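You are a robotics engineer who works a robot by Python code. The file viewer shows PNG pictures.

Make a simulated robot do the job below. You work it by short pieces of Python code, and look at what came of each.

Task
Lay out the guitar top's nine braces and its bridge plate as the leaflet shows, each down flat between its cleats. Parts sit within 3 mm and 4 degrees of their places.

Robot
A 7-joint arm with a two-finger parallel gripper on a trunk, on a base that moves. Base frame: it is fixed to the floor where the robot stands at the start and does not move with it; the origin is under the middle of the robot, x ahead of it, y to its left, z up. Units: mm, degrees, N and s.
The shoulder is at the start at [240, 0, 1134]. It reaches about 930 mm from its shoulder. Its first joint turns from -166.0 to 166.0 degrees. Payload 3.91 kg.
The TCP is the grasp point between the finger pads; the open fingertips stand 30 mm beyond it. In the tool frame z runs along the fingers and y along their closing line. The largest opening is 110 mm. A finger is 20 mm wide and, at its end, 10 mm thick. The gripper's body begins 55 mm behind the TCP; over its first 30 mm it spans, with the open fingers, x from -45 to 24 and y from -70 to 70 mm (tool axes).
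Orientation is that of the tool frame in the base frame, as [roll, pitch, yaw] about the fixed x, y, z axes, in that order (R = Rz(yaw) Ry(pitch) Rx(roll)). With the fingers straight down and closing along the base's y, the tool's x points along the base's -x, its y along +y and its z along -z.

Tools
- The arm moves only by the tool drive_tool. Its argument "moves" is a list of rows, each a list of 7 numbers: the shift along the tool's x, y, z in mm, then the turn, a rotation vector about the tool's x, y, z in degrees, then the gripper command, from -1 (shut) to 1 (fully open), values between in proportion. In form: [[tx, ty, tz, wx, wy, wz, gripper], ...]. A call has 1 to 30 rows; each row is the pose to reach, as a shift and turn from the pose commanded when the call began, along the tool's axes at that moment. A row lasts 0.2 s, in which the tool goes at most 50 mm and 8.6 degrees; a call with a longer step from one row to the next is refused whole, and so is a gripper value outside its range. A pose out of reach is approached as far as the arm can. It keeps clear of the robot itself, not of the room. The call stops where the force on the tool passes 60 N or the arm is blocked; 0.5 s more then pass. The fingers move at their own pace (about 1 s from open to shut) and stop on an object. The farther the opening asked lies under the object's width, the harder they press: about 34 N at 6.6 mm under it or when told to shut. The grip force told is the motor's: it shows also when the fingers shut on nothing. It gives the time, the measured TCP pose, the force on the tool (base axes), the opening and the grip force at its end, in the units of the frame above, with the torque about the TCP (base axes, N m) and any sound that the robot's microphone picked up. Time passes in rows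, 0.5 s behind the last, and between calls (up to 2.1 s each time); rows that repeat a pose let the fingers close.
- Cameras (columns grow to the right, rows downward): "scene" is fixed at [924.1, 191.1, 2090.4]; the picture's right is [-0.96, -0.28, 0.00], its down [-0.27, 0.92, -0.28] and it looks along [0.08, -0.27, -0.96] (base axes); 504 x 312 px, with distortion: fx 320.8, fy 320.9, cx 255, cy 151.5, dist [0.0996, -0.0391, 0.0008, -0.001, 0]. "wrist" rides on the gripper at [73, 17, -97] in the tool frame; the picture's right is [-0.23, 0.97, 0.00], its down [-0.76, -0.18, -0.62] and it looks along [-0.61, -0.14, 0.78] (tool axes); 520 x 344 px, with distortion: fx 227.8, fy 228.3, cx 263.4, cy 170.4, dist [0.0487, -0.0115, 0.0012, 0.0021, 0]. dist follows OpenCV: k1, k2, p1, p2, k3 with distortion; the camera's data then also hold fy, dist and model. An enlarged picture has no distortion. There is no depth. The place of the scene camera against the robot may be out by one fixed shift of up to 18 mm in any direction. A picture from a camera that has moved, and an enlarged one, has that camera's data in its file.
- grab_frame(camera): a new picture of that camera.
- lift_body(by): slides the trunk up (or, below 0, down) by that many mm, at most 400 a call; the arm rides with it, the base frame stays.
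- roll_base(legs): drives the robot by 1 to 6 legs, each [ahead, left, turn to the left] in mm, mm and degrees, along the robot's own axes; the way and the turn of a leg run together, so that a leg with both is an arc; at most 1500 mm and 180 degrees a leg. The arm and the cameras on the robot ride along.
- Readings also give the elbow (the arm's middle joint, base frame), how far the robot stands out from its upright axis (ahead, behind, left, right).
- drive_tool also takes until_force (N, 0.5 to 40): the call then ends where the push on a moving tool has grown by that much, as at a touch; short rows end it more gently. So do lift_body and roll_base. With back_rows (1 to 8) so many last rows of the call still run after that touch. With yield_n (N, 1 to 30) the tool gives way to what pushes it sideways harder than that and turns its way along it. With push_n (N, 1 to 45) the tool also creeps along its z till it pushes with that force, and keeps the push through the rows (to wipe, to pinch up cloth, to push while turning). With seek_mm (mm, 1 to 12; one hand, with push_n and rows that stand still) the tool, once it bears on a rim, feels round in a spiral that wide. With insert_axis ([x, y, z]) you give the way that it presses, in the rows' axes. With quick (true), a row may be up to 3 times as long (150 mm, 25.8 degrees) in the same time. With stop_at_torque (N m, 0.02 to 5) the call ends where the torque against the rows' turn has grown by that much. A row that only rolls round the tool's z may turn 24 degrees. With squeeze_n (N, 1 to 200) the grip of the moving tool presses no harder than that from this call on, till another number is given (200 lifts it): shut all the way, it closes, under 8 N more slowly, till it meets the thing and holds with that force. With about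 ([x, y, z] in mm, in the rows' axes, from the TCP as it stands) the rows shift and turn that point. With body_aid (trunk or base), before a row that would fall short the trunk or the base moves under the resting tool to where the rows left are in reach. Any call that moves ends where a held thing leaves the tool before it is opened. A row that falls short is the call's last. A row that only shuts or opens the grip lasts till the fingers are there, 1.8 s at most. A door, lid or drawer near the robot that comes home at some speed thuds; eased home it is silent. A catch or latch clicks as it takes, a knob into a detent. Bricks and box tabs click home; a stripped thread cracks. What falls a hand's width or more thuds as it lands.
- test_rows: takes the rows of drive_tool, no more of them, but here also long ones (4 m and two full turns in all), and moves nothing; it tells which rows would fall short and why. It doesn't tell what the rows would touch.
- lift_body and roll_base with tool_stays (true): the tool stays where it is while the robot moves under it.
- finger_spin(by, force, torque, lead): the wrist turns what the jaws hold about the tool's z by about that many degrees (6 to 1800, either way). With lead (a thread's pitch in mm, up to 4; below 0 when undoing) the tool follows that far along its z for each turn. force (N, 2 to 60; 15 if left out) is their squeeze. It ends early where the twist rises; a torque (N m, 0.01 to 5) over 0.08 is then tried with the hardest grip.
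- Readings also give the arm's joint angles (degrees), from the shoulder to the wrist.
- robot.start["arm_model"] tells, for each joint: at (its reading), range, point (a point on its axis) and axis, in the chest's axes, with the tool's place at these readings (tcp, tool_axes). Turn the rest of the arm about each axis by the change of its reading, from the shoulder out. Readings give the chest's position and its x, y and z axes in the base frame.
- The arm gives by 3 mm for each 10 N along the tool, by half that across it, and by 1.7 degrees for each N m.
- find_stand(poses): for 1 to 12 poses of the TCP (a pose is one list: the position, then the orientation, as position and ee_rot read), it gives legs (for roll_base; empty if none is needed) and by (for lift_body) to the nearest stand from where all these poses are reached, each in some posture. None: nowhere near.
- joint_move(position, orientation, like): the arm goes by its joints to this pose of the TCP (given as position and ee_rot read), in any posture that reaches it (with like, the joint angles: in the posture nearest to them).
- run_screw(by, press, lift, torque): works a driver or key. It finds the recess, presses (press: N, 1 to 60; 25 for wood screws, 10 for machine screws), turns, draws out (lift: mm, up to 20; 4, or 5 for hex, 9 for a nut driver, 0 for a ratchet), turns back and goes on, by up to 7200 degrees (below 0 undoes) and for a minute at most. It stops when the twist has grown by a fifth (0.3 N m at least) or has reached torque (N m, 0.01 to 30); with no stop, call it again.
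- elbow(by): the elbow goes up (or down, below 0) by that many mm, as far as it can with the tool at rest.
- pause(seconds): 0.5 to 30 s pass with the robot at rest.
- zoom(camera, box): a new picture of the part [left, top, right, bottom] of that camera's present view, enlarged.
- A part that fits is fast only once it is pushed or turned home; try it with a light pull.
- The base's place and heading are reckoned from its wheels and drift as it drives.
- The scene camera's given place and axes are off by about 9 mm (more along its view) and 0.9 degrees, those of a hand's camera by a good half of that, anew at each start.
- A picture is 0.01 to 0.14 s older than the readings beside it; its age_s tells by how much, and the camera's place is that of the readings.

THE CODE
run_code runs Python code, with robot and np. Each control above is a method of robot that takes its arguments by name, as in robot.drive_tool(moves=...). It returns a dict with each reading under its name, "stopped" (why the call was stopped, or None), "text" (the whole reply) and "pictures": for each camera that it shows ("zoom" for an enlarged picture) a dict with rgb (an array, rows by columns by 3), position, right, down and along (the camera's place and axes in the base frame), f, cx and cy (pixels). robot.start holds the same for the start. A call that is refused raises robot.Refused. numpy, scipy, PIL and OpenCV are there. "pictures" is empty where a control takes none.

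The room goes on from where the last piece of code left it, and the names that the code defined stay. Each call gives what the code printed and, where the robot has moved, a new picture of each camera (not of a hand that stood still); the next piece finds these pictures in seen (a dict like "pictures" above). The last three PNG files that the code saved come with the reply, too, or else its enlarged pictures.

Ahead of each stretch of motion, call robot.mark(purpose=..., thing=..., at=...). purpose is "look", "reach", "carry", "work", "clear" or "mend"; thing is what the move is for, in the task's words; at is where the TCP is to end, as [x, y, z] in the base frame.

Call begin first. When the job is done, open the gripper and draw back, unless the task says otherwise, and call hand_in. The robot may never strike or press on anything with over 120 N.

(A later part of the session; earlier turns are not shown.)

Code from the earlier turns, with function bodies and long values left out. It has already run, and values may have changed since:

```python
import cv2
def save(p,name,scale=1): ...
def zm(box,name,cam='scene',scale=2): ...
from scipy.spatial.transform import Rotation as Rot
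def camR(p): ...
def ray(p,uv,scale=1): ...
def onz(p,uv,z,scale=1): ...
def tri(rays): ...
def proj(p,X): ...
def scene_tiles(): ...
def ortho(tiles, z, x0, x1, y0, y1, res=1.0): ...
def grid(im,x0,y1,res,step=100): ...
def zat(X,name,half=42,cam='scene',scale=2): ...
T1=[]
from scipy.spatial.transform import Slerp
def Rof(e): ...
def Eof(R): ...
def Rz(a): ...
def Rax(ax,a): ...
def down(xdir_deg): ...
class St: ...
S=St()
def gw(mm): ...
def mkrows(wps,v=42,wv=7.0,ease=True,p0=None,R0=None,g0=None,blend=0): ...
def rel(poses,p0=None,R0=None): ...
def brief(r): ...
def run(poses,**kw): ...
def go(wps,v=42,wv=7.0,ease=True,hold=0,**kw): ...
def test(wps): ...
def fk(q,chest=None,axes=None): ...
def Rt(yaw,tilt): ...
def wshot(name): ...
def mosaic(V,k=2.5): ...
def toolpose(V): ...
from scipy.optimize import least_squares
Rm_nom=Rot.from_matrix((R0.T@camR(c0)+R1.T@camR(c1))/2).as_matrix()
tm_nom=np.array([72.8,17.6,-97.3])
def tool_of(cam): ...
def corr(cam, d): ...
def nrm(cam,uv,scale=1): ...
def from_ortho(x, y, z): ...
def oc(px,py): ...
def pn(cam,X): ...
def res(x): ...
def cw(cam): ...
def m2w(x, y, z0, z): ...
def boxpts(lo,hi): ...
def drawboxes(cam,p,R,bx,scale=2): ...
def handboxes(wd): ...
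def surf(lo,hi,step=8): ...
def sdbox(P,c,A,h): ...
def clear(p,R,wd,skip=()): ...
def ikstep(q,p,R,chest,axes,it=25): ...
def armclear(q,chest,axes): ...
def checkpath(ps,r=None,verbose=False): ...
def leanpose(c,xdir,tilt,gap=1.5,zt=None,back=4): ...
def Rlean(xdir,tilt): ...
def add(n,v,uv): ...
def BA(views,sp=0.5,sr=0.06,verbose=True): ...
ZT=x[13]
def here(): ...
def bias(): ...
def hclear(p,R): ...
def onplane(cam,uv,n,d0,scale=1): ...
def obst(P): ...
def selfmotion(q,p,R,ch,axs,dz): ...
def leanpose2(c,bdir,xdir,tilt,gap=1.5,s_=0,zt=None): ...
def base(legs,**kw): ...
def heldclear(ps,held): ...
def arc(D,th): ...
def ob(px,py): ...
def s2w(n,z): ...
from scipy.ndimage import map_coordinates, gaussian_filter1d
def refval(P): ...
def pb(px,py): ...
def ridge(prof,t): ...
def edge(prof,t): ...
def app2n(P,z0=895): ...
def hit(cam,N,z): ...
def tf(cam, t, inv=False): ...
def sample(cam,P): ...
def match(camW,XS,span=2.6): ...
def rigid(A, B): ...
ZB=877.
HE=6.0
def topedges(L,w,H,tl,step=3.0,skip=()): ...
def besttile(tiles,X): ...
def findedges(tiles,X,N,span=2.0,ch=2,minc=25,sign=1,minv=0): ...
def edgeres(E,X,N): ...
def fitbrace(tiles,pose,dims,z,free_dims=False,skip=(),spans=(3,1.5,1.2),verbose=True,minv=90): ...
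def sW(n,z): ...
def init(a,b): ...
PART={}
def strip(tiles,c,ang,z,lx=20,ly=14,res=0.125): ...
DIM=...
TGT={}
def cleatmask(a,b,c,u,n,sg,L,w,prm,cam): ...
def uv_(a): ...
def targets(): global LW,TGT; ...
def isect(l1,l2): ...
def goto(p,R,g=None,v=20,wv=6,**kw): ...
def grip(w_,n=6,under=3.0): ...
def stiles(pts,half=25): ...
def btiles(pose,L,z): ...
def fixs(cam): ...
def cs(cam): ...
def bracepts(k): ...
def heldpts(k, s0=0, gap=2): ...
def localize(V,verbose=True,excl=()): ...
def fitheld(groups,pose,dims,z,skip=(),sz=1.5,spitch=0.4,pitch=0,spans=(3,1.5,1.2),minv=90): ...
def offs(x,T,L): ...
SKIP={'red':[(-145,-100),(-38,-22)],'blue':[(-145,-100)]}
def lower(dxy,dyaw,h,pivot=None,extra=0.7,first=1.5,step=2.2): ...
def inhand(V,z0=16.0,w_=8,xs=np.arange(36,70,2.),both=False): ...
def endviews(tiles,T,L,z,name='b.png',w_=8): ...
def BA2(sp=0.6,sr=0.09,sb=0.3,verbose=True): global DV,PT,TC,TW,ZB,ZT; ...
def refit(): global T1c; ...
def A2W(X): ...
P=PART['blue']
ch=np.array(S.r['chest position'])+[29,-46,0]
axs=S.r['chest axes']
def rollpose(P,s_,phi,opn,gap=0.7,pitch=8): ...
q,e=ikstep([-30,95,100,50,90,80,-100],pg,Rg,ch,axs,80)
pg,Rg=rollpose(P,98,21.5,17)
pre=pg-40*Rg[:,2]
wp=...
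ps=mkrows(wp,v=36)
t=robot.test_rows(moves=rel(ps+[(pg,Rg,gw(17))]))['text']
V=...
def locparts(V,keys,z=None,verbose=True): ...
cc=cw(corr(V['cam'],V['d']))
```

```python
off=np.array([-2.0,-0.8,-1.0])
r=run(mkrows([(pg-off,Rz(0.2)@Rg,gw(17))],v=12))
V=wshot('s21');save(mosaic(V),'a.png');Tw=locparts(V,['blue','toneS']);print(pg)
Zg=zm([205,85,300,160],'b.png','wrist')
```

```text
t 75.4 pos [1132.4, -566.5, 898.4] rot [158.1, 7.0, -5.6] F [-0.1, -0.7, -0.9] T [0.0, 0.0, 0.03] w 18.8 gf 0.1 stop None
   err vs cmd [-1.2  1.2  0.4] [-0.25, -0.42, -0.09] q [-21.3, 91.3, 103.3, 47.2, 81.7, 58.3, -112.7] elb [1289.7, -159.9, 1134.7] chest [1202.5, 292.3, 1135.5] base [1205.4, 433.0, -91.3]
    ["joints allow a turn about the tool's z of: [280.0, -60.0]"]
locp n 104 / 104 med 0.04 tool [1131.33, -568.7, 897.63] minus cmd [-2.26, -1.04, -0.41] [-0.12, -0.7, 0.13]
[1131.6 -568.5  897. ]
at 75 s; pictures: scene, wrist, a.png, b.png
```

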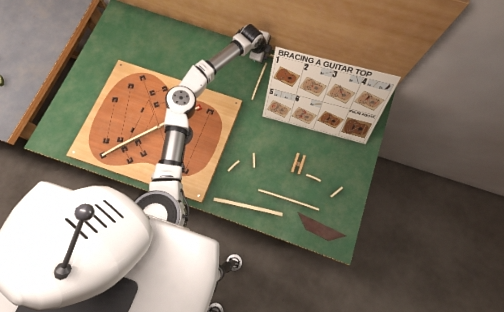

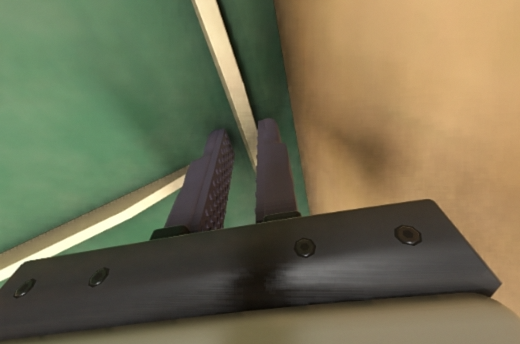

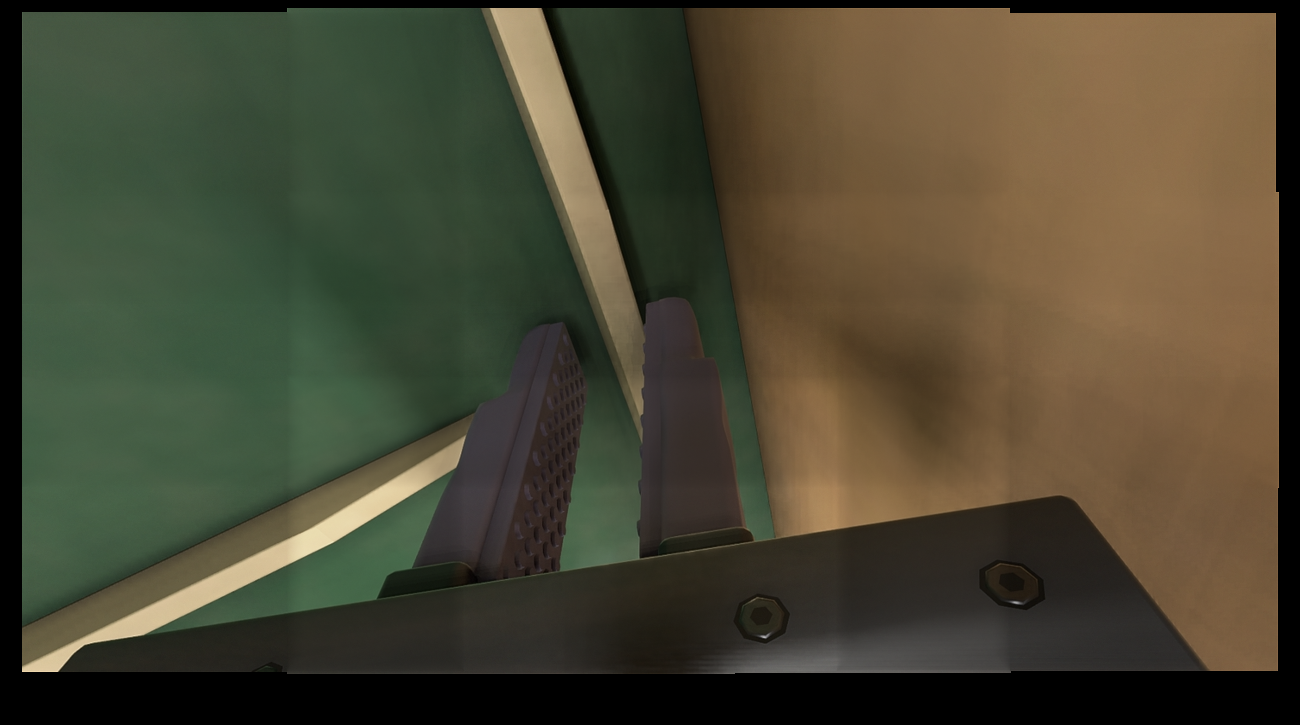

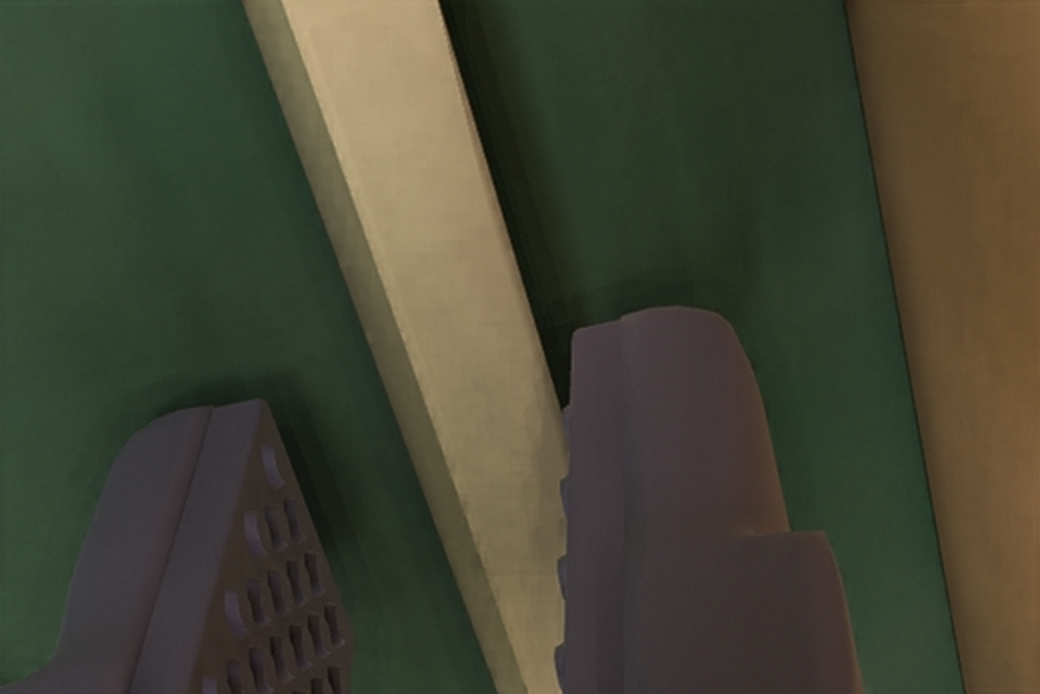

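```python
p0_=S.p.copy();zt_=S.R[:,2]
ps=[(p0_+d*zt_,S.R,gw(v)) for d,v in ((0.3,14),(0.8,11),(1.4,8),(2.0,4.5),(2.2,4.5),(2.2,4.5),(2.2,4.5))]
r=run(ps,squeeze_n=7)
V=wshot('s22');save(mosaic(V),'a.png')
Zg=zm([205,85,300,160],'b.png','wrist')
```

```text
t 77.5 pos [1132.2, -567.5, 898.1] rot [158.0, 7.0, -5.6] F [-0.7, -0.6, 2.2] T [-0.07, 0.06, -0.02] w 7.1 gf 23.5 stop None
   err vs cmd [-1.1  0.9  2.1] [-0.35, -0.41, -0.08] q [-21.5, 91.3, 103.3, 47.4, 81.8, 58.1, -112.8] elb [1290.4, -162.8, 1136.6] chest [1202.5, 292.4, 1135.6] base [1205.4, 433.0, -91.3]
    ['mean force: [0.33, -0.61, 1.94]', "joints allow a turn about the tool's z of: [280.0, -60.0]"]
at 78 s; pictures: scene, wrist, a.png, b.png
```

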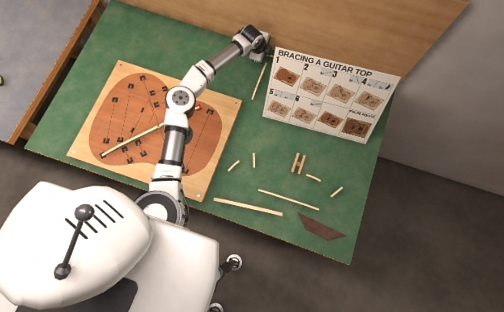

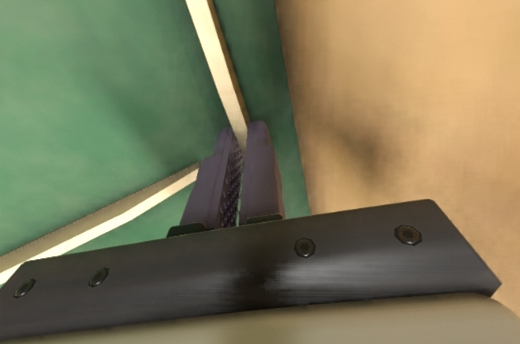

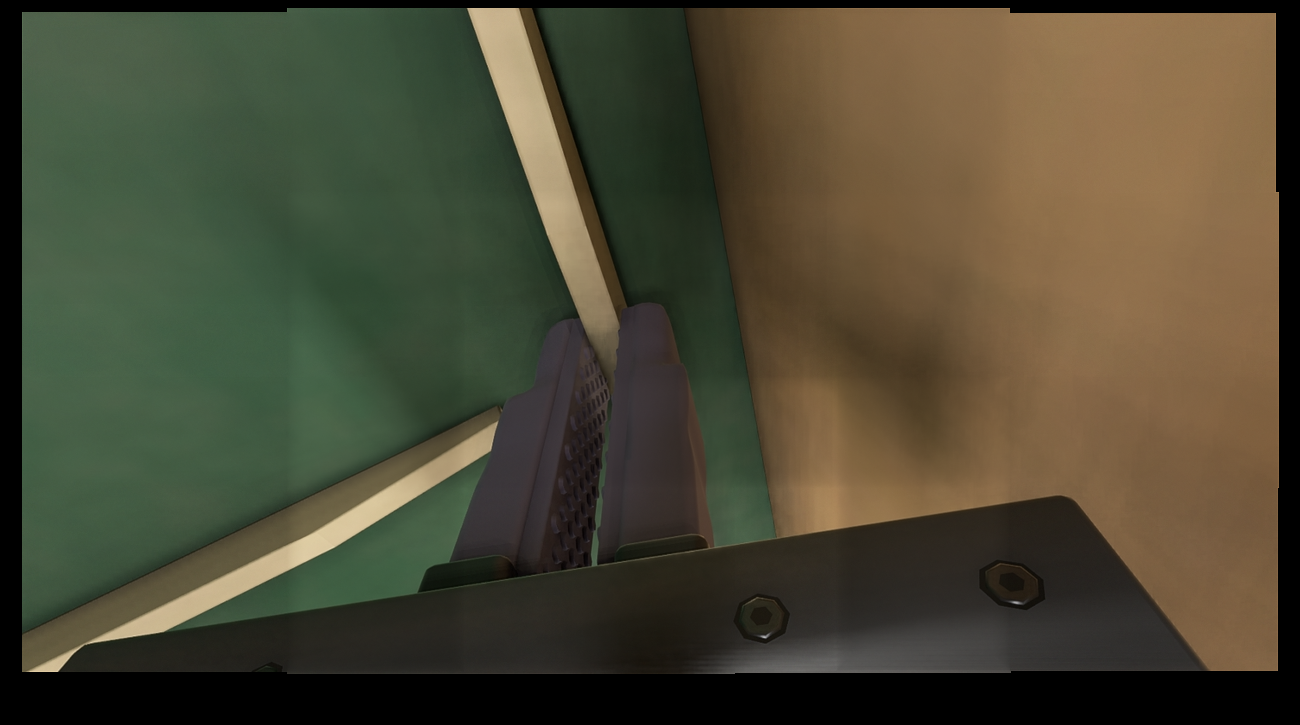

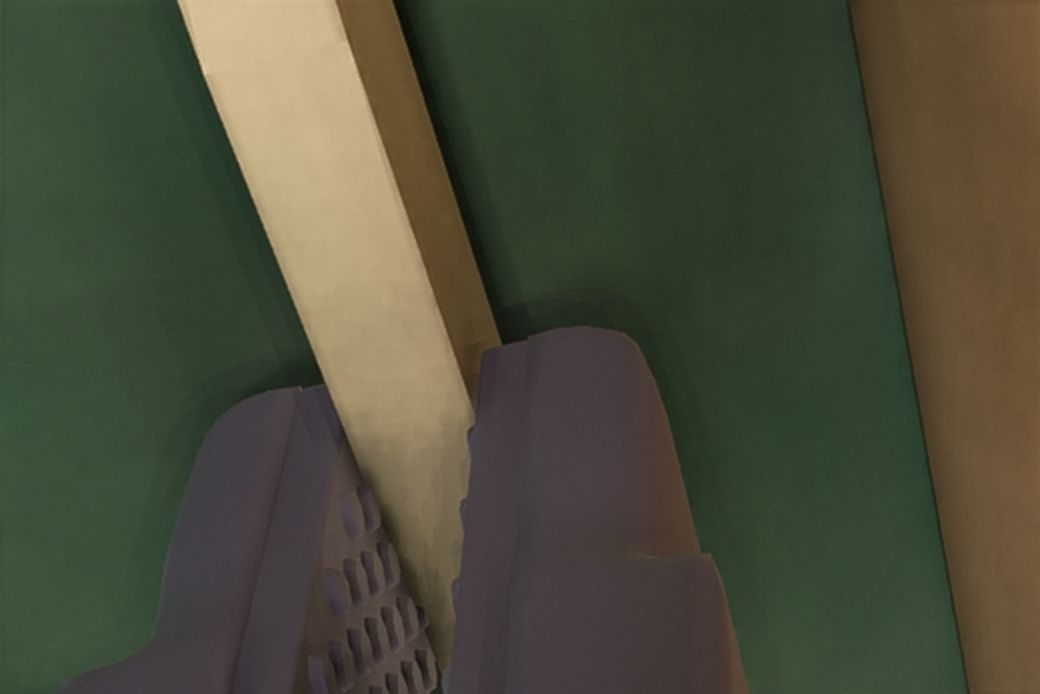

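```python
Vg=V;Sg=(S.p.copy(),S.R.copy())
def heldblue():
    Pp=bracepts('blue');Q=np.c_[Pp[:,0]-98,Pp[:,1],6.5-Pp[:,2]]
    return Q@Rax([0,1,0],8).T+[0,0,30]
hb=heldblue();print((hb@S.R.T+S.p)[[0,-1]])
T=TGT['blue'];Rp=down(T[2])@Rax([0,1,0],-7.5)
Rmid=down(-18)@Rax([0,1,0],-7.5)
p0_=S.p.copy();g_=gw(2.5)
wp=[(p0_+[4,8,22],None,g_),([1280,-552,935],None,None),([1400,-520,955],Rax(uv_(P[2]),-17)@down(-4)@Rax([0,1,0],-8),None),([1460,-400,975],Rmid,None)]
ps=mkrows(wp,v=34,wv=5);ps=[(p,R,g_) for p,R,g in ps];checkpath(ps);heldclear(ps,hb);t=robot.test_rows(moves=rel(ps))['text'];print(t)
```

```text
[[ 825.5 -564.4  860.9]
 [1236.  -584.1  878.7]]
rows 16 ik err 0.3 q end [-55.   99.1  99.2  57.   70.1  89.4 -74.2] elbow [1466.1  -47.2 1187.2]
{'hand/panel': (13.6, 'rail', 0), 'hand/roomwall': (29.4, 'rail', 0), 'hand/leaf': (66.2, 'flange', 0), 'hand/leafbase': (86.1, 'f-', 0), 'hand/prop': (127.0, 'box', 0), 'hand/table': (16.5, 'f-', 0), 'arm/panel': (51.0, 'wrist', 0), 'arm/roomwall': (66.7, 'wrist', 0), 'arm/leaf': (32.5, 'wrist', 0), 'arm/leafbase': (143.5, 'wrist', 0), 'arm/prop': (121.9, 'wrist', 0), 'arm/table': (123.9, 'wrist', 0)}
held {'panel': (33.5, 0), 'roomwall': (49.3, 0), 'leaf': (74.2, 12), 'leafbase': (52.5, 8), 'prop': (60.7, 6), 'table': (14.4, 0)}
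every row is in reach
at 78 s; pictures: scene, wrist
```

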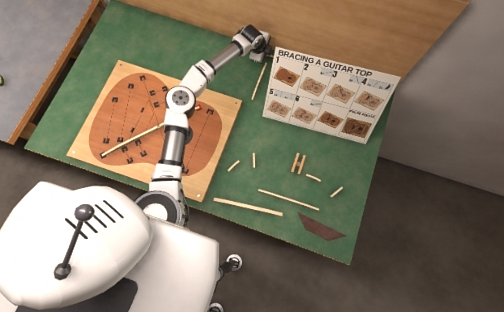

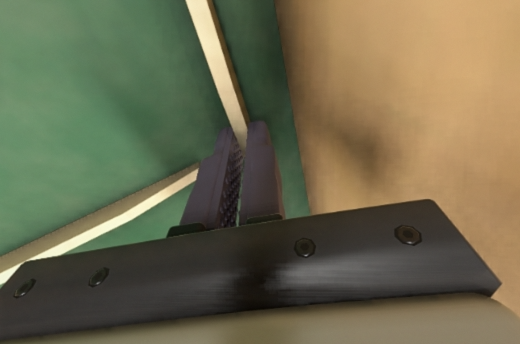

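```python
robot.mark(purpose='carry',thing='the blue X brace',at=[1516,-233,916])
ps=mkrows(wp[:2],v=34,wv=5);ps=[(p,R,g_) for p,R,g in ps]
r=run(ps,squeeze_n=22)
V=wshot('s23');save(mosaic(V),'a.png')
def inhand2(V,k,s0,pitch,depth,spans=(3,1.5,1.2),tiles=None,free_s=False,verbose=True):
    """part pose in the tool frame from the wrist camera: lateral, yaw, depth (fingertip over the part's bottom), pitch"""
    c=V['cam'];pt,Rt_=tool_of(c);tl=[cw(t) for t in V['tiles']]
    P0,N0=topedges(*DIM[k],step=1.5,skip=SKIP.get(k,()));m=(P0[:,0]-s0>22)&(P0[:,0]-s0<75);P0,N0=P0[m],N0[m];F=np.diag([1.,-1,-1])
    def model(x):
        R=Rz(x[2])@Rax([0,1,0],x[3]);X=((P0-[x[4],0,x[1]])@F)@R.T+[0,x[0],30];return X,(N0@F)@R.T
    x0=np.array([0,depth,0,pitch,s0]);x=x0.copy()
    for sp in spans:
        X,N=model(x);E=findedges(tl,X@Rt_.T+pt,N@Rt_.T,span=sp,minv=90);E=[(i,Rt_.T@(o-pt),Rt_.T@d) for i,o,d in E]
        x=least_squares(lambda y:np.r_[edgeres(E,*model(y))/0.05,(y-x0)/[0.1,3,0.1,2,2]],x,loss='cauchy').x
    if verbose:print('inhand lat %.2f depth %.2f yaw %.2f pitch %.2f s %.2f'%tuple(x),len(E),np.median(np.abs(edgeres(E,*model(x)))).round(3))
    return x
inhand2(Vg,'blue',98,7.5,7);inhand2(V,'blue',98,7.5,7)
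zat([1150,-555,900],'b.png',45)
```

```text
t 79.3 pos [1279.3, -552.2, 935.0] rot [158.1, 7.0, -5.6] F [-0.3, -0.5, -0.4] T [0.01, -0.04, -0.04] w 7.1 gf 23.3 stop None
   err vs cmd [-0.7 -0.2  0. ] [-0.25, -0.42, -0.09] q [-36.2, 93.8, 100.1, 51.5, 77.8, 61.7, -100.9] elb [1376.1, -124.0, 1156.7] chest [1202.5, 292.3, 1135.5] base [1205.4, 433.0, -91.3]
    ["joints allow a turn about the tool's z of: [270.0, -70.0]"]
inhand lat 0.12 depth 8.72 yaw 0.06 pitch 6.33 s 98.06 65 0.04
inhand lat -0.03 depth 9.40 yaw 0.03 pitch 6.35 s 98.07 64 0.049
at 79 s; pictures: scene, wrist, a.png, b.png
```

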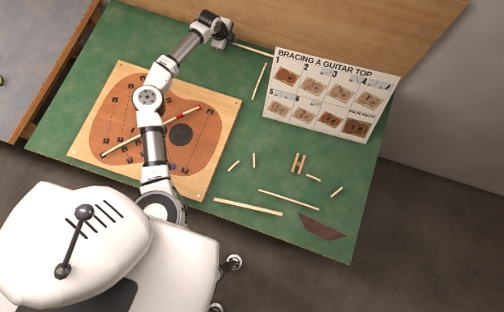

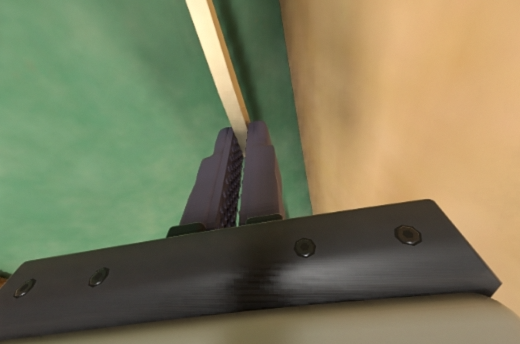

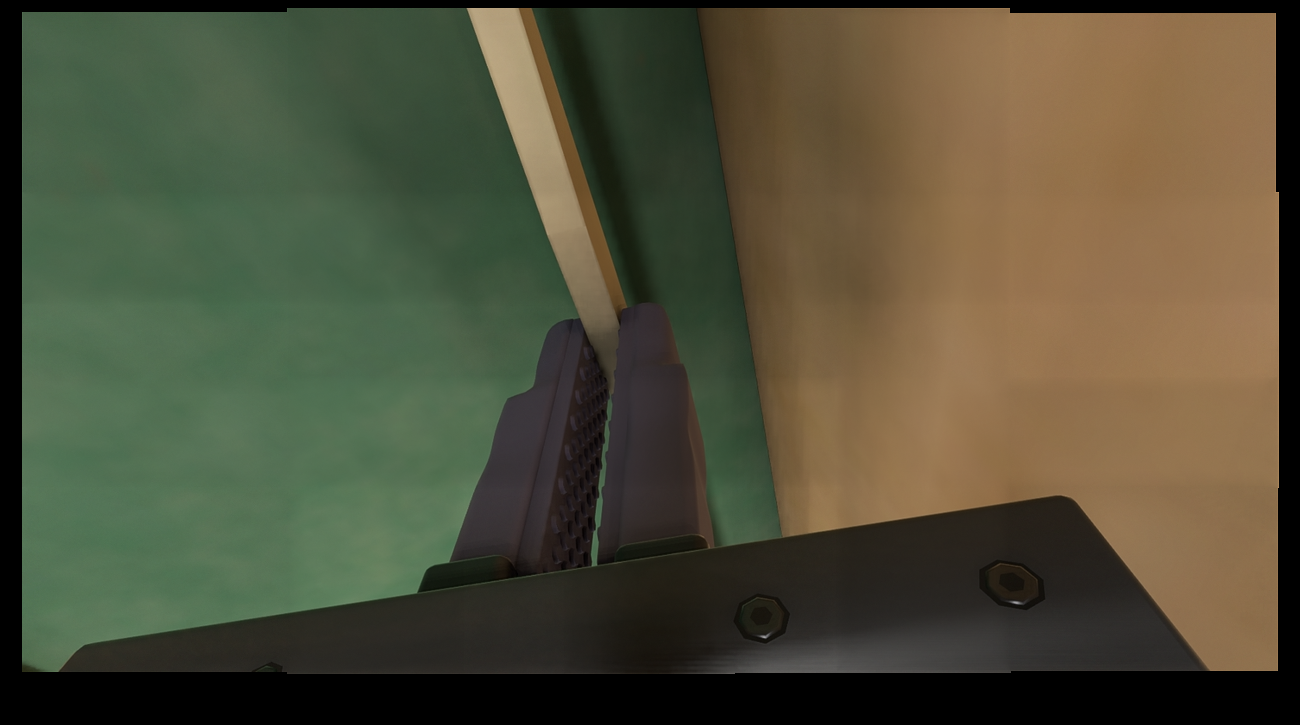

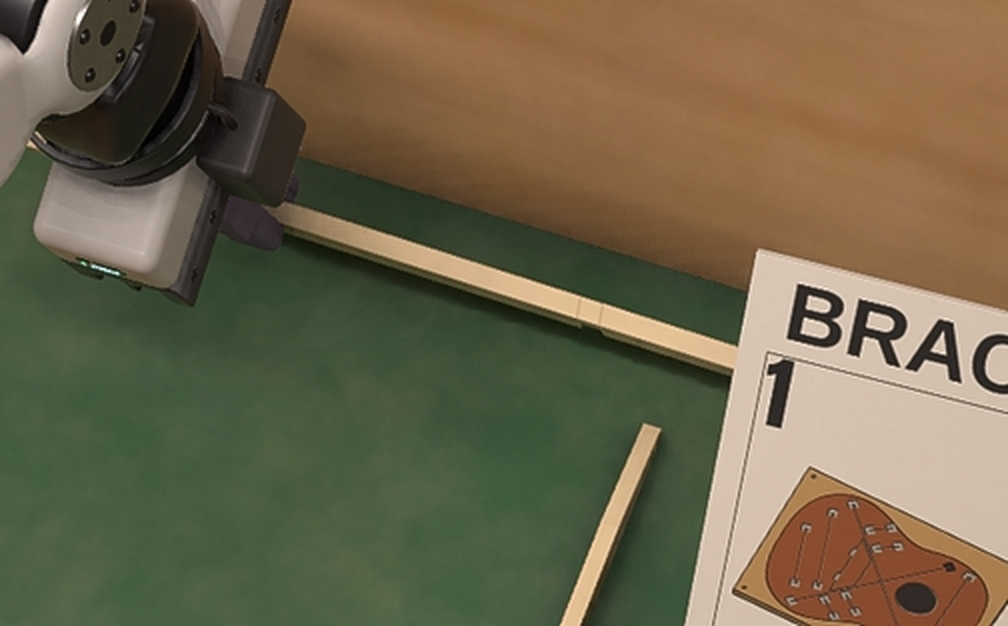

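```python
Rp=down(T[2])@Rax([0,1,0],-7.5)
ph=np.r_[T[:2],ZB]+98*uv_(T[2])+[0,0,8.5+21]-30*Rp[:,2]
wp=[([1400,-520,958],Rax(uv_(P[2]),-16)@down(-5)@Rax([0,1,0],-8),None),([1470,-400,985],Rmid,None),(ph+[-4,-35,32],Rz(6)@Rp,None),(ph+[0,-3,12],Rp,None),(ph,Rp,None)]
ps=mkrows(wp,v=32,wv=4.5);checkpath(ps);heldclear(ps,hb);t=robot.test_rows(moves=rel(ps))['text'];print(t)
if t.startswith('every'):
    r=run(ps)
    V=wshot('s24');save(mosaic(V),'a.png');Tw=localize(V,excl=('red','blue'));inhand2(V,'blue',98,7.5,8.5)
    Tb=btiles(T,411,ZB+28)
    x1=fitheld([Tb],T,DIM['blue'],ZB+21,SKIP['blue'],sz=0.05,spitch=0.01);offs(x1,T,411)
    x2=fitheld([Tw],T,DIM['blue'],ZB+21,SKIP['blue'],sz=0.05,spitch=0.01);offs(x2,T,411)
    endviews(Tb,T,411,ZB+27)
```

```text
rows 19 ik err 0.3 q end [-82.8  99.4  98.4  90.5  75.1  86.7 -46.4] elbow [1546.8  104.6 1189.2]
{'hand/panel': (32.3, 'rail', 0), 'hand/roomwall': (48.1, 'rail', 0), 'hand/leaf': (207.4, 'box', 0), 'hand/leafbase': (222.5, 'f-', 0), 'hand/prop': (275.8, 'box', 0), 'hand/table': (44.0, 'f-', 0), 'arm/panel': (69.2, 'wrist', 0), 'arm/roomwall': (84.9, 'wrist', 0), 'arm/leaf': (185.4, 'wrist', 0), 'arm/leafbase': (267.5, 'wrist', 0), 'arm/prop': (274.2, 'wrist', 0), 'arm/table': (152.0, 'wrist', 0)}
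held {'panel': (53.1, 0), 'roomwall': (68.8, 0), 'leaf': (77.3, 6), 'leafbase': (51.8, 2), 'prop': (60.8, 1), 'table': (39.4, 18)}
every row is in reach
t 83.6 pos [1515.1, -232.3, 941.0] rot [-179.8, 7.5, -50.6] F [0.2, -0.1, 0.8] T [-0.02, -0.05, -0.01] w 7.1 gf 23.3 stop None
   err vs cmd [-1.3  0.8  2.1] [0.13, -0.15, 0.16] q [-82.8, 99.7, 98.8, 90.7, 75.0, 86.6, -46.6] elb [1545.6, 102.2, 1194.1] chest [1202.5, 292.4, 1135.6] base [1205.4, 433.0, -91.3]
    ["joints allow a turn about the tool's z of: [220.0, -130.0]"]
loc n 163 / 164 med 0.055 d [0.53, -1.28, -0.0, -0.1, 0.12, -0.02] tool [1517.0, -231.96, 939.41] [-179.74, 7.56, -50.58] minus cmd [0.57, 1.17, 0.46] [0.21, -0.16, 0.17]
inhand lat 0.58 depth 8.20 yaw 0.02 pitch 7.62 s 97.98 58 0.026
part [1452.6, -153.67, -50.69, 900.71, 0.0] [(169, 166, 0.05, [0, 0])]
  along -0.00 lateral 0.78 yaw 0.10 (ends 0.43 1.13) height 21.00 pitch ends +-0.00
part [1452.69, -153.6, -50.74, 900.71, 0.0] [(29, 29, 0.04, [0, 0])]
  along -0.00 lateral 0.89 yaw 0.05 (ends 0.70 1.09) height 21.00 pitch ends +-0.00
at 84 s; pictures: scene, wrist, a.png, b.png
```

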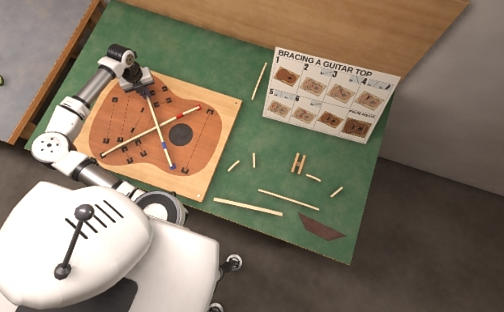

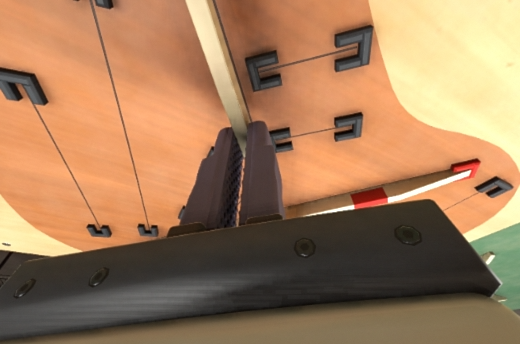

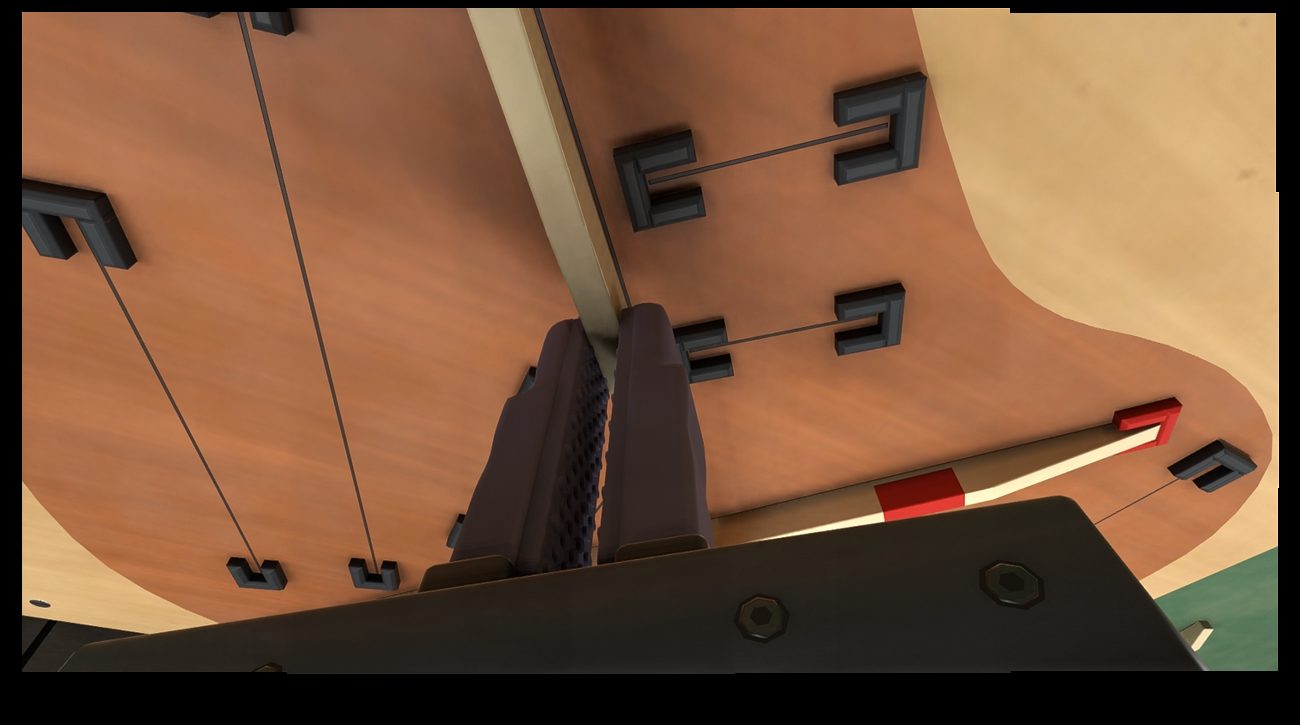

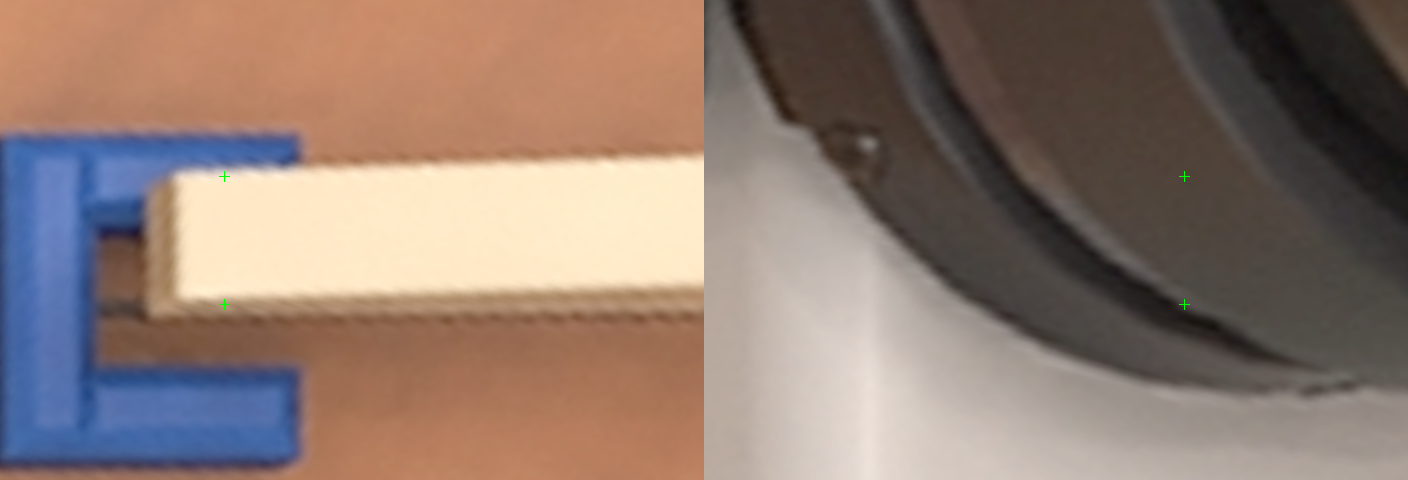

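```python
Tr=TGT['red'];Tbr=btiles(Tr,411,ZB+12)
def longstrip(tiles,T,z,s0,s1,res=0.125,ly=9):
    im=strip(tiles,np.r_[T[:2],0]+(s0+s1)/2*uv_(T[2]),T[2],z,(s1-s0)/2,ly,res)
    for v in range(int(np.ceil(s0/10))*10,int(s1),10):
        c=int((v-s0)/res);cv2.line(im,(c,0),(c,10),(0,255,0),1);cv2.putText(im,str(v),(c+2,20),0,0.4,(0,255,0),1)
    return im
Tb2=stiles([np.r_[T[:2],ZB+35]+v*uv_(T[2]) for v in (-125,-75,-30,10)],half=20)
a=longstrip(Tbr,Tr,ZB+16,-160,0);b=longstrip(Tb2,T,ZB+37,-160,0);c=longstrip([cs(t) for t in T1],PART['red'],ZT+16,-160,0)
d=longstrip(Tw,T,ZB+37,95,175,0.0625,6)
save(np.vstack([a,b,c,d]),'a.png')
for nm,im in (('red',a),('blue',b),('red0',c)):
    pr=im[60:84,:,1].astype(float).mean(0);g=gaussian_filter1d(pr,2,order=1);xs=-160+np.arange(len(pr))*0.125
    print(nm,xs[100+np.argmin(g[100:300])],xs[300+np.argmax(g[300:600])])
    if nm=='blue':
        h=gaussian_filter1d(pr,2)-gaussian_filter1d(pr,10);print(xs[960+np.argmin(h[960:1030])],xs[1040+np.argmin(h[1040:1120])])
```

```text
red -135.375 -105.25
blue -138.125 -108.0
-37.25 -28.625
red0 -135.0 -105.0
at 84 s; pictures: a.png
```

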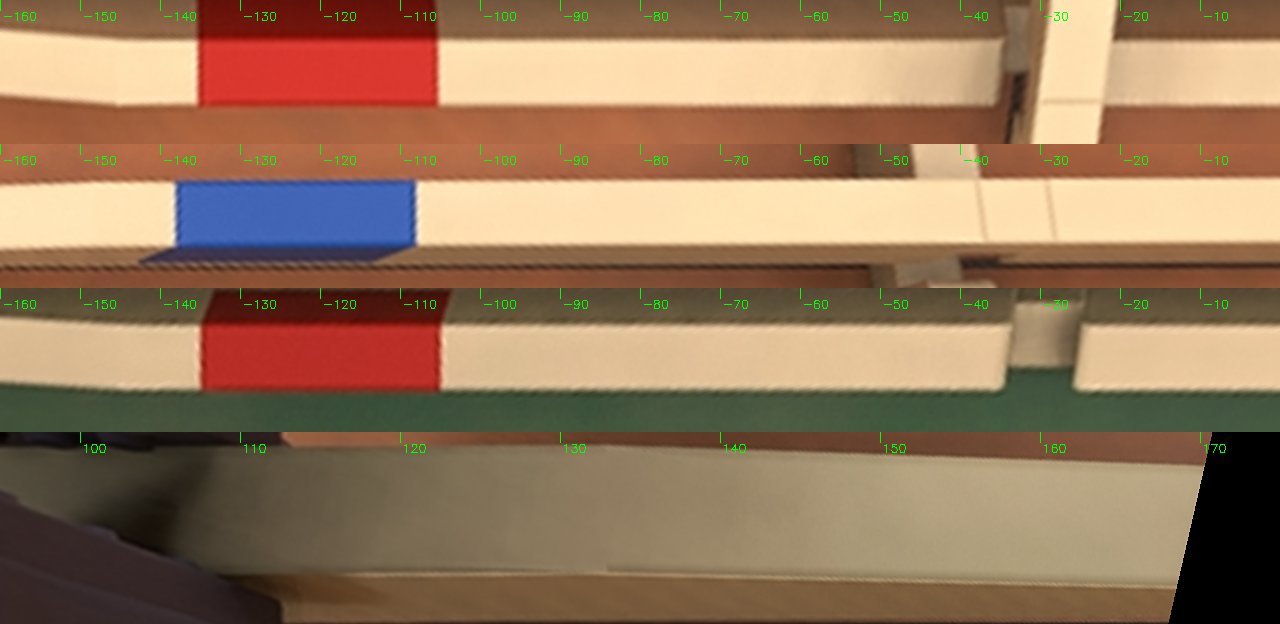

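```python
def topedges(L,w,H,tl,step=3.0,skip=()):
    t1,t2=(60,70) if L>400 else (tl,tl)
    P=[];N=[]
    for x in np.arange(-L/2+2,L/2-1.9,step):
        if any(a<=x<=b for a,b in skip): continue
        z=min(H,HE+(H-HE)*(L/2-abs(x))/(t1 if x<0 else t2))
        for sg in (-1,1): P.append((x,sg*w/2,z));N.append((0,sg,0))
    for y in np.linspace(-w/2+1.5,w/2-1.5,4):
        for sg in (-1,1): P.append((sg*L/2,y,HE));N.append((sg,0,0))
    return np.array(P),np.array(N,float)
u_=uv_(T[2]);n3=np.array([-u_[1],u_[0],0]);Ti=np.r_[T[:2]-2.9*u_[:2],T[2]]
x1=fitheld([Tb,Tw],Ti,DIM['blue'],ZB+21,SKIP['blue'],sz=0.05,spitch=0.01);d,a=offs(x1,T,411)
for g in (Tb,Tw): offs(fitheld([g],Ti,DIM['blue'],ZB+21,SKIP['blue'],sz=0.05,spitch=0.01),T,411)
inhand2(V,'blue',100.5,7.5,8.5)
def shift(d,a,c,dz,n=3):
    R=Rz(-a)@S.R;cc=np.r_[c[:2],S.p[2]];p=cc+Rz(-a)@(S.p-cc)-np.r_[d,dz]
    return run([(S.p+(p-S.p)*f,Slerp([0,1],Rot.from_matrix([S.R,R]))([f]).as_matrix()[0],S.g) for f in list(np.linspace(0,1,n+1)[1:])+[1]])
shift(d,a,x1,3.0)
def measure(name,k,h,excl=(),Ti=None,skip=None):
    T=TGT[k if k in TGT else TK];L=DIM[k][0];skip=SKIP.get(k,()) if skip is None else skip
    V=wshot(name);mosaic(V);Tw=localize(V,excl=excl);Tb=btiles(T,L,ZB+h+8);out=[]
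    for g in ([Tb],[Tw],[Tb,Tw]):
        try: x=fitheld(g,T if Ti is None else Ti,DIM[k],ZB+h,skip,sz=0.05,spitch=0.01);out.append((x,)+offs(x,T,L))
        except Exception as e: print('no fit',e);out.append(None)
    endviews(Tb,T,L,ZB+h+6,w_=DIM[k][1]);return V,Tw,Tb,out
V,Tw,Tb,out=measure('s25','blue',18,('red','blue'))
save(longstrip(stiles([np.r_[T[:2],ZB+35]+v*uv_(T[2]) for v in (-125,-75,-30,10)],half=20),T,ZB+34,-160,0),'a.png')
```

```text
part [1451.1, -151.88, -50.74, 900.71, 0.49] [(171, 169, 0.04, [4, 0]), (29, 29, 0.03, [0, 0])]
  along -2.34 lateral 0.75 yaw 0.05 (ends 0.56 0.95) height 21.00 pitch ends +-1.76
part [1450.7, -151.39, -50.66, 900.71, 0.0] [(175, 173, 0.05, [4, 0])]
  along -2.97 lateral 0.75 yaw 0.14 (ends 0.27 1.24) height 21.00 pitch ends +-0.00
part [1450.51, -151.63, -50.5, 900.71, 0.0] [(29, 29, 0.07, [0, 0])]
  along -2.90 lateral 0.45 yaw 0.29 (ends -0.59 1.50) height 21.01 pitch ends +-0.00
inhand lat 0.70 depth 7.36 yaw -0.06 pitch 7.79 s 100.44 57 0.021
t 84.5 pos [1517.3, -235.7, 937.5] rot [-179.8, 7.5, -50.5] F [0.7, -0.6, -0.5] T [-0.04, 0.0, 0.0] w 7.1 gf 24.1 stop None
   err vs cmd [ 0.1 -0.2  1.6] [0.13, -0.15, 0.32] q [-82.4, 99.5, 99.0, 90.1, 75.1, 86.5, -46.4] elb [1546.5, 101.2, 1190.7] chest [1202.5, 292.2, 1135.5] base [1205.4, 433.0, -91.3]
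    ["joints allow a turn about the tool's z of: [220.0, -130.0]"]
loc n 163 / 166 med 0.064 d [-0.86, -1.04, -0.54, -0.09, 0.03, 0.01] tool [1517.58, -234.83, 936.75] [-179.73, 7.58, -50.55] minus cmd [0.35, 0.66, 0.8] [0.23, -0.15, 0.27]
part [1451.48, -154.28, -50.57, 897.71, -0.0] [(174, 172, 0.06, [4, 0])]
  along -0.23 lateral -0.47 yaw 0.22 (ends -1.26 0.32) height 18.00 pitch ends +--0.00
part [1451.46, -154.6, -50.54, 897.71, 0.0] [(32, 31, 0.08, [0, 0])]
  along 0.00 lateral -0.69 yaw 0.25 (ends -1.59 0.22) height 18.01 pitch ends +-0.00
part [1451.45, -154.31, -50.59, 897.71, 0.0] [(174, 173, 0.08, [4, 0]), (31, 30, 0.06, [0, 0])]
  along -0.23 lateral -0.51 yaw 0.20 (ends -1.23 0.21) height 18.00 pitch ends +-0.00
at 85 s; pictures: scene, wrist, b.png, a.png
```

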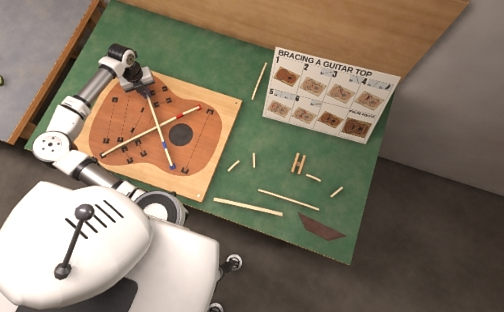

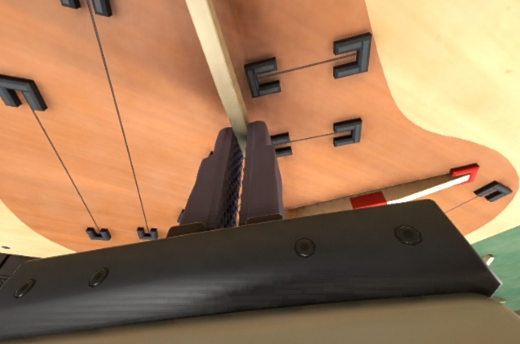

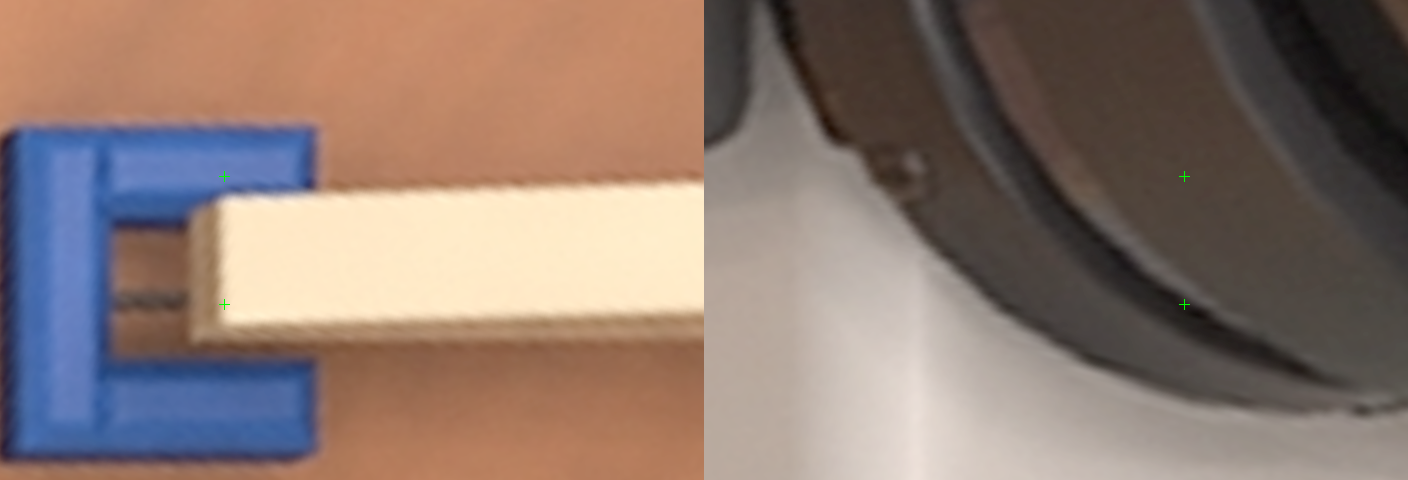

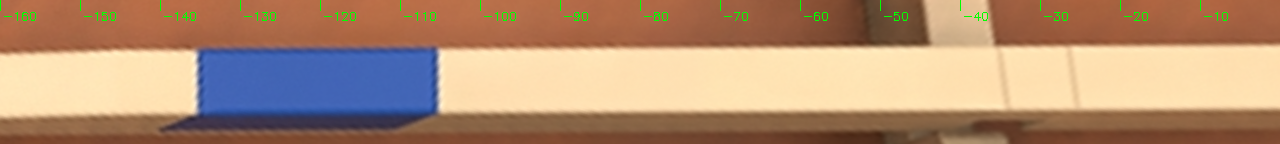

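```python
def rob(r): return np.sign(r)*np.sqrt(np.log1p(r*r))
def fitheld(groups,pose,dims,z,skip=(),sz=1.5,spitch=0.4,pitch=0,spans=(3.5,1.5,1.2),minv=90):
    P0,N0=topedges(*dims,step=3.0 if dims[0]>100 else 1.5,skip=skip);x0=np.r_[pose[:3],z,pitch];x=x0.copy()
    def model(x):
        R=Rz(x[2])@Rax([0,1,0],-x[4]);return P0@R.T+[x[0],x[1],x[3]],N0@R.T
    for sp in spans:
        Es=[findedges(g,*model(x),span=sp,minv=minv) for g in groups];E=sum(Es,[])
        x=least_squares(lambda y:np.r_[rob(edgeres(E,*model(y))/(0.15 if sp<2 else 0.5)),(y-x0)/[10,10,5,sz/10,spitch/10]],x).x
    info=[]
    for E in Es:
        if not E: info.append(None);continue
        rr=edgeres(E,*model(x));info.append((len(E),int((np.abs(rr)<.3).sum()),float(np.median(np.abs(rr)).round(2)),[sum(1 for e,r_ in zip(E,rr) if N0[e[0],0]==sg and abs(r_)<.5) for sg in (-1,1)]))
    print('part',np.round(x,2).tolist(),info,end='')
    return x
x,d,a=out[2]
shift(d,a,x,0.8)
V,Tw,Tb,out=measure('s26','blue',17.4,('red','blue'))
```

```text
t 85.4 pos [1516.7, -235.8, 936.3] rot [-179.7, 7.5, -51.1] F [-0.4, -0.7, -0.3] T [0.01, -0.01, 0.02] w 7.1 gf 23.5 stop None
   err vs cmd [-0.8 -0.2  1.2] [0.19, -0.23, -0.09] q [-82.3, 99.4, 99.1, 90.1, 75.3, 86.4, -46.0] elb [1542.9, 100.9, 1191.9] chest [1202.5, 292.3, 1135.5] base [1205.4, 433.0, -91.3]
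    ["joints allow a turn about the tool's z of: [220.0, -130.0]"]
loc n 158 / 160 med 0.062 d [0.03, -0.82, 0.56, -0.02, 0.07, -0.09] tool [1517.48, -234.88, 935.58] [-179.73, 7.53, -51.04] minus cmd [-0.01, 0.69, 0.43] [0.19, -0.19, -0.03]
part [1451.87, -153.67, -51.07, 897.1, 0.0] [(176, 173, 0.05, [4, 0])]  along -0.46 lateral 0.21 yaw -0.28 (ends 1.21 -0.78) height 17.40 pitch ends +-0.00
part [1451.87, -154.4, -50.96, 897.1, 0.0] [(29, 29, 0.06, [0, 0])]  along 0.10 lateral -0.24 yaw -0.17 (ends 0.38 -0.86) height 17.40 pitch ends +-0.00
part [1451.84, -153.7, -51.09, 897.1, -0.0] [(175, 172, 0.07, [4, 0]), (29, 29, 0.06, [0, 0])]  along -0.46 lateral 0.17 yaw -0.30 (ends 1.25 -0.90) height 17.40 pitch ends +--0.00
at 85 s; pictures: scene, wrist, b.png
```

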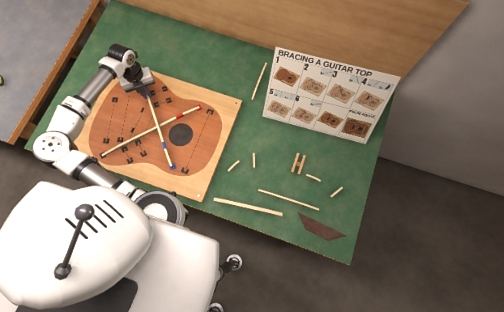

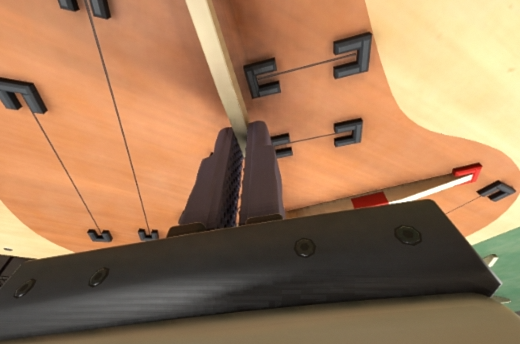

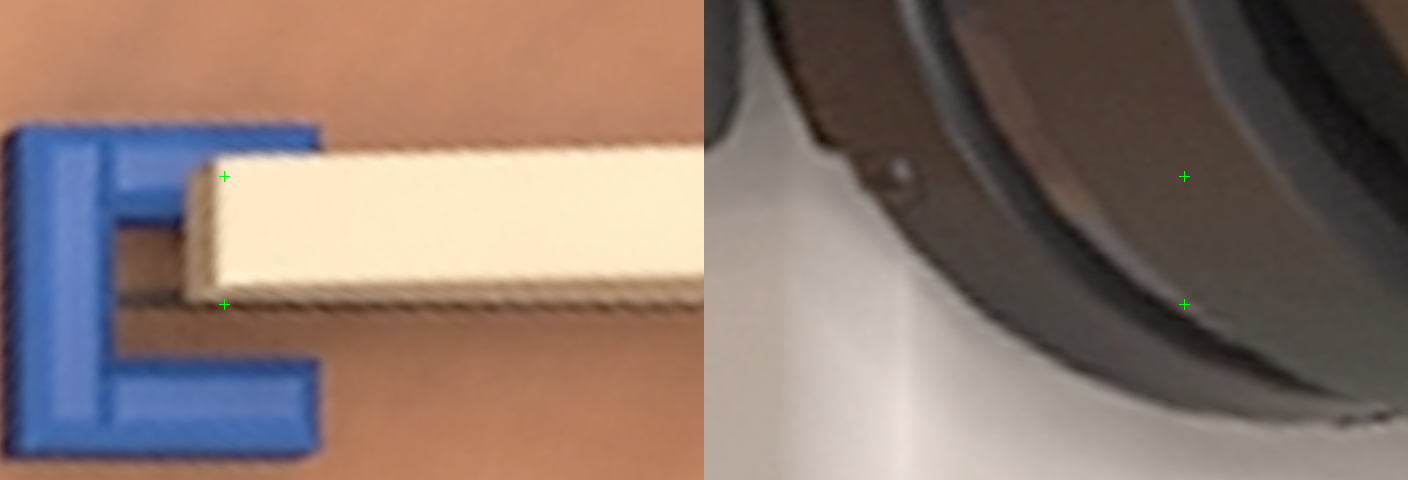

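```python
x=out[0][0]
shift(-0.3*u_[:2]+0.1*n3[:2],-0.17,x,8.2,n=4)
V,Tw,Tb,out=measure('s27','blue',9.2,('red','blue'))
```

```text
t 86.6 pos [1517.2, -234.6, 927.4] rot [-179.7, 7.5, -51.1] F [-0.2, -0.6, -0.4] T [-0.01, 0.01, 0.02] w 7.1 gf 23.9 stop None
   err vs cmd [-0.6  1.1  0.5] [0.19, -0.23, -0.26] q [-82.3, 98.8, 99.6, 90.0, 75.8, 85.8, -45.9] elb [1547.4, 102.1, 1183.4] chest [1202.4, 292.3, 1135.5] base [1205.4, 433.0, -91.3]
    ["joints allow a turn about the tool's z of: [220.0, -130.0]"]
loc n 149 / 149 med 0.052 d [0.13, -1.67, -0.19, -0.01, 0.11, 0.14] tool [1518.19, -234.83, 928.0] [-179.73, 7.54, -51.04] minus cmd [0.34, 0.84, 1.05] [0.2, -0.19, -0.2]
part [1452.68, -153.85, -51.04, 888.9, -0.0] [(173, 172, 0.03, [4, 0])]  along 0.19 lateral 0.73 yaw -0.25 (ends 1.61 -0.16) height 9.20 pitch ends +--0.00
part [1452.52, -153.89, -50.98, 888.9, 0.0] [(29, 29, 0.07, [0, 0])]  along 0.12 lateral 0.58 yaw -0.19 (ends 1.27 -0.11) height 9.20 pitch ends +-0.00
part [1452.68, -153.86, -51.04, 888.9, 0.0] [(173, 172, 0.03, [4, 0]), (29, 29, 0.07, [0, 0])]  along 0.19 lateral 0.73 yaw -0.25 (ends 1.62 -0.16) height 9.20 pitch ends +-0.00
at 87 s; pictures: scene, wrist, b.png
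```

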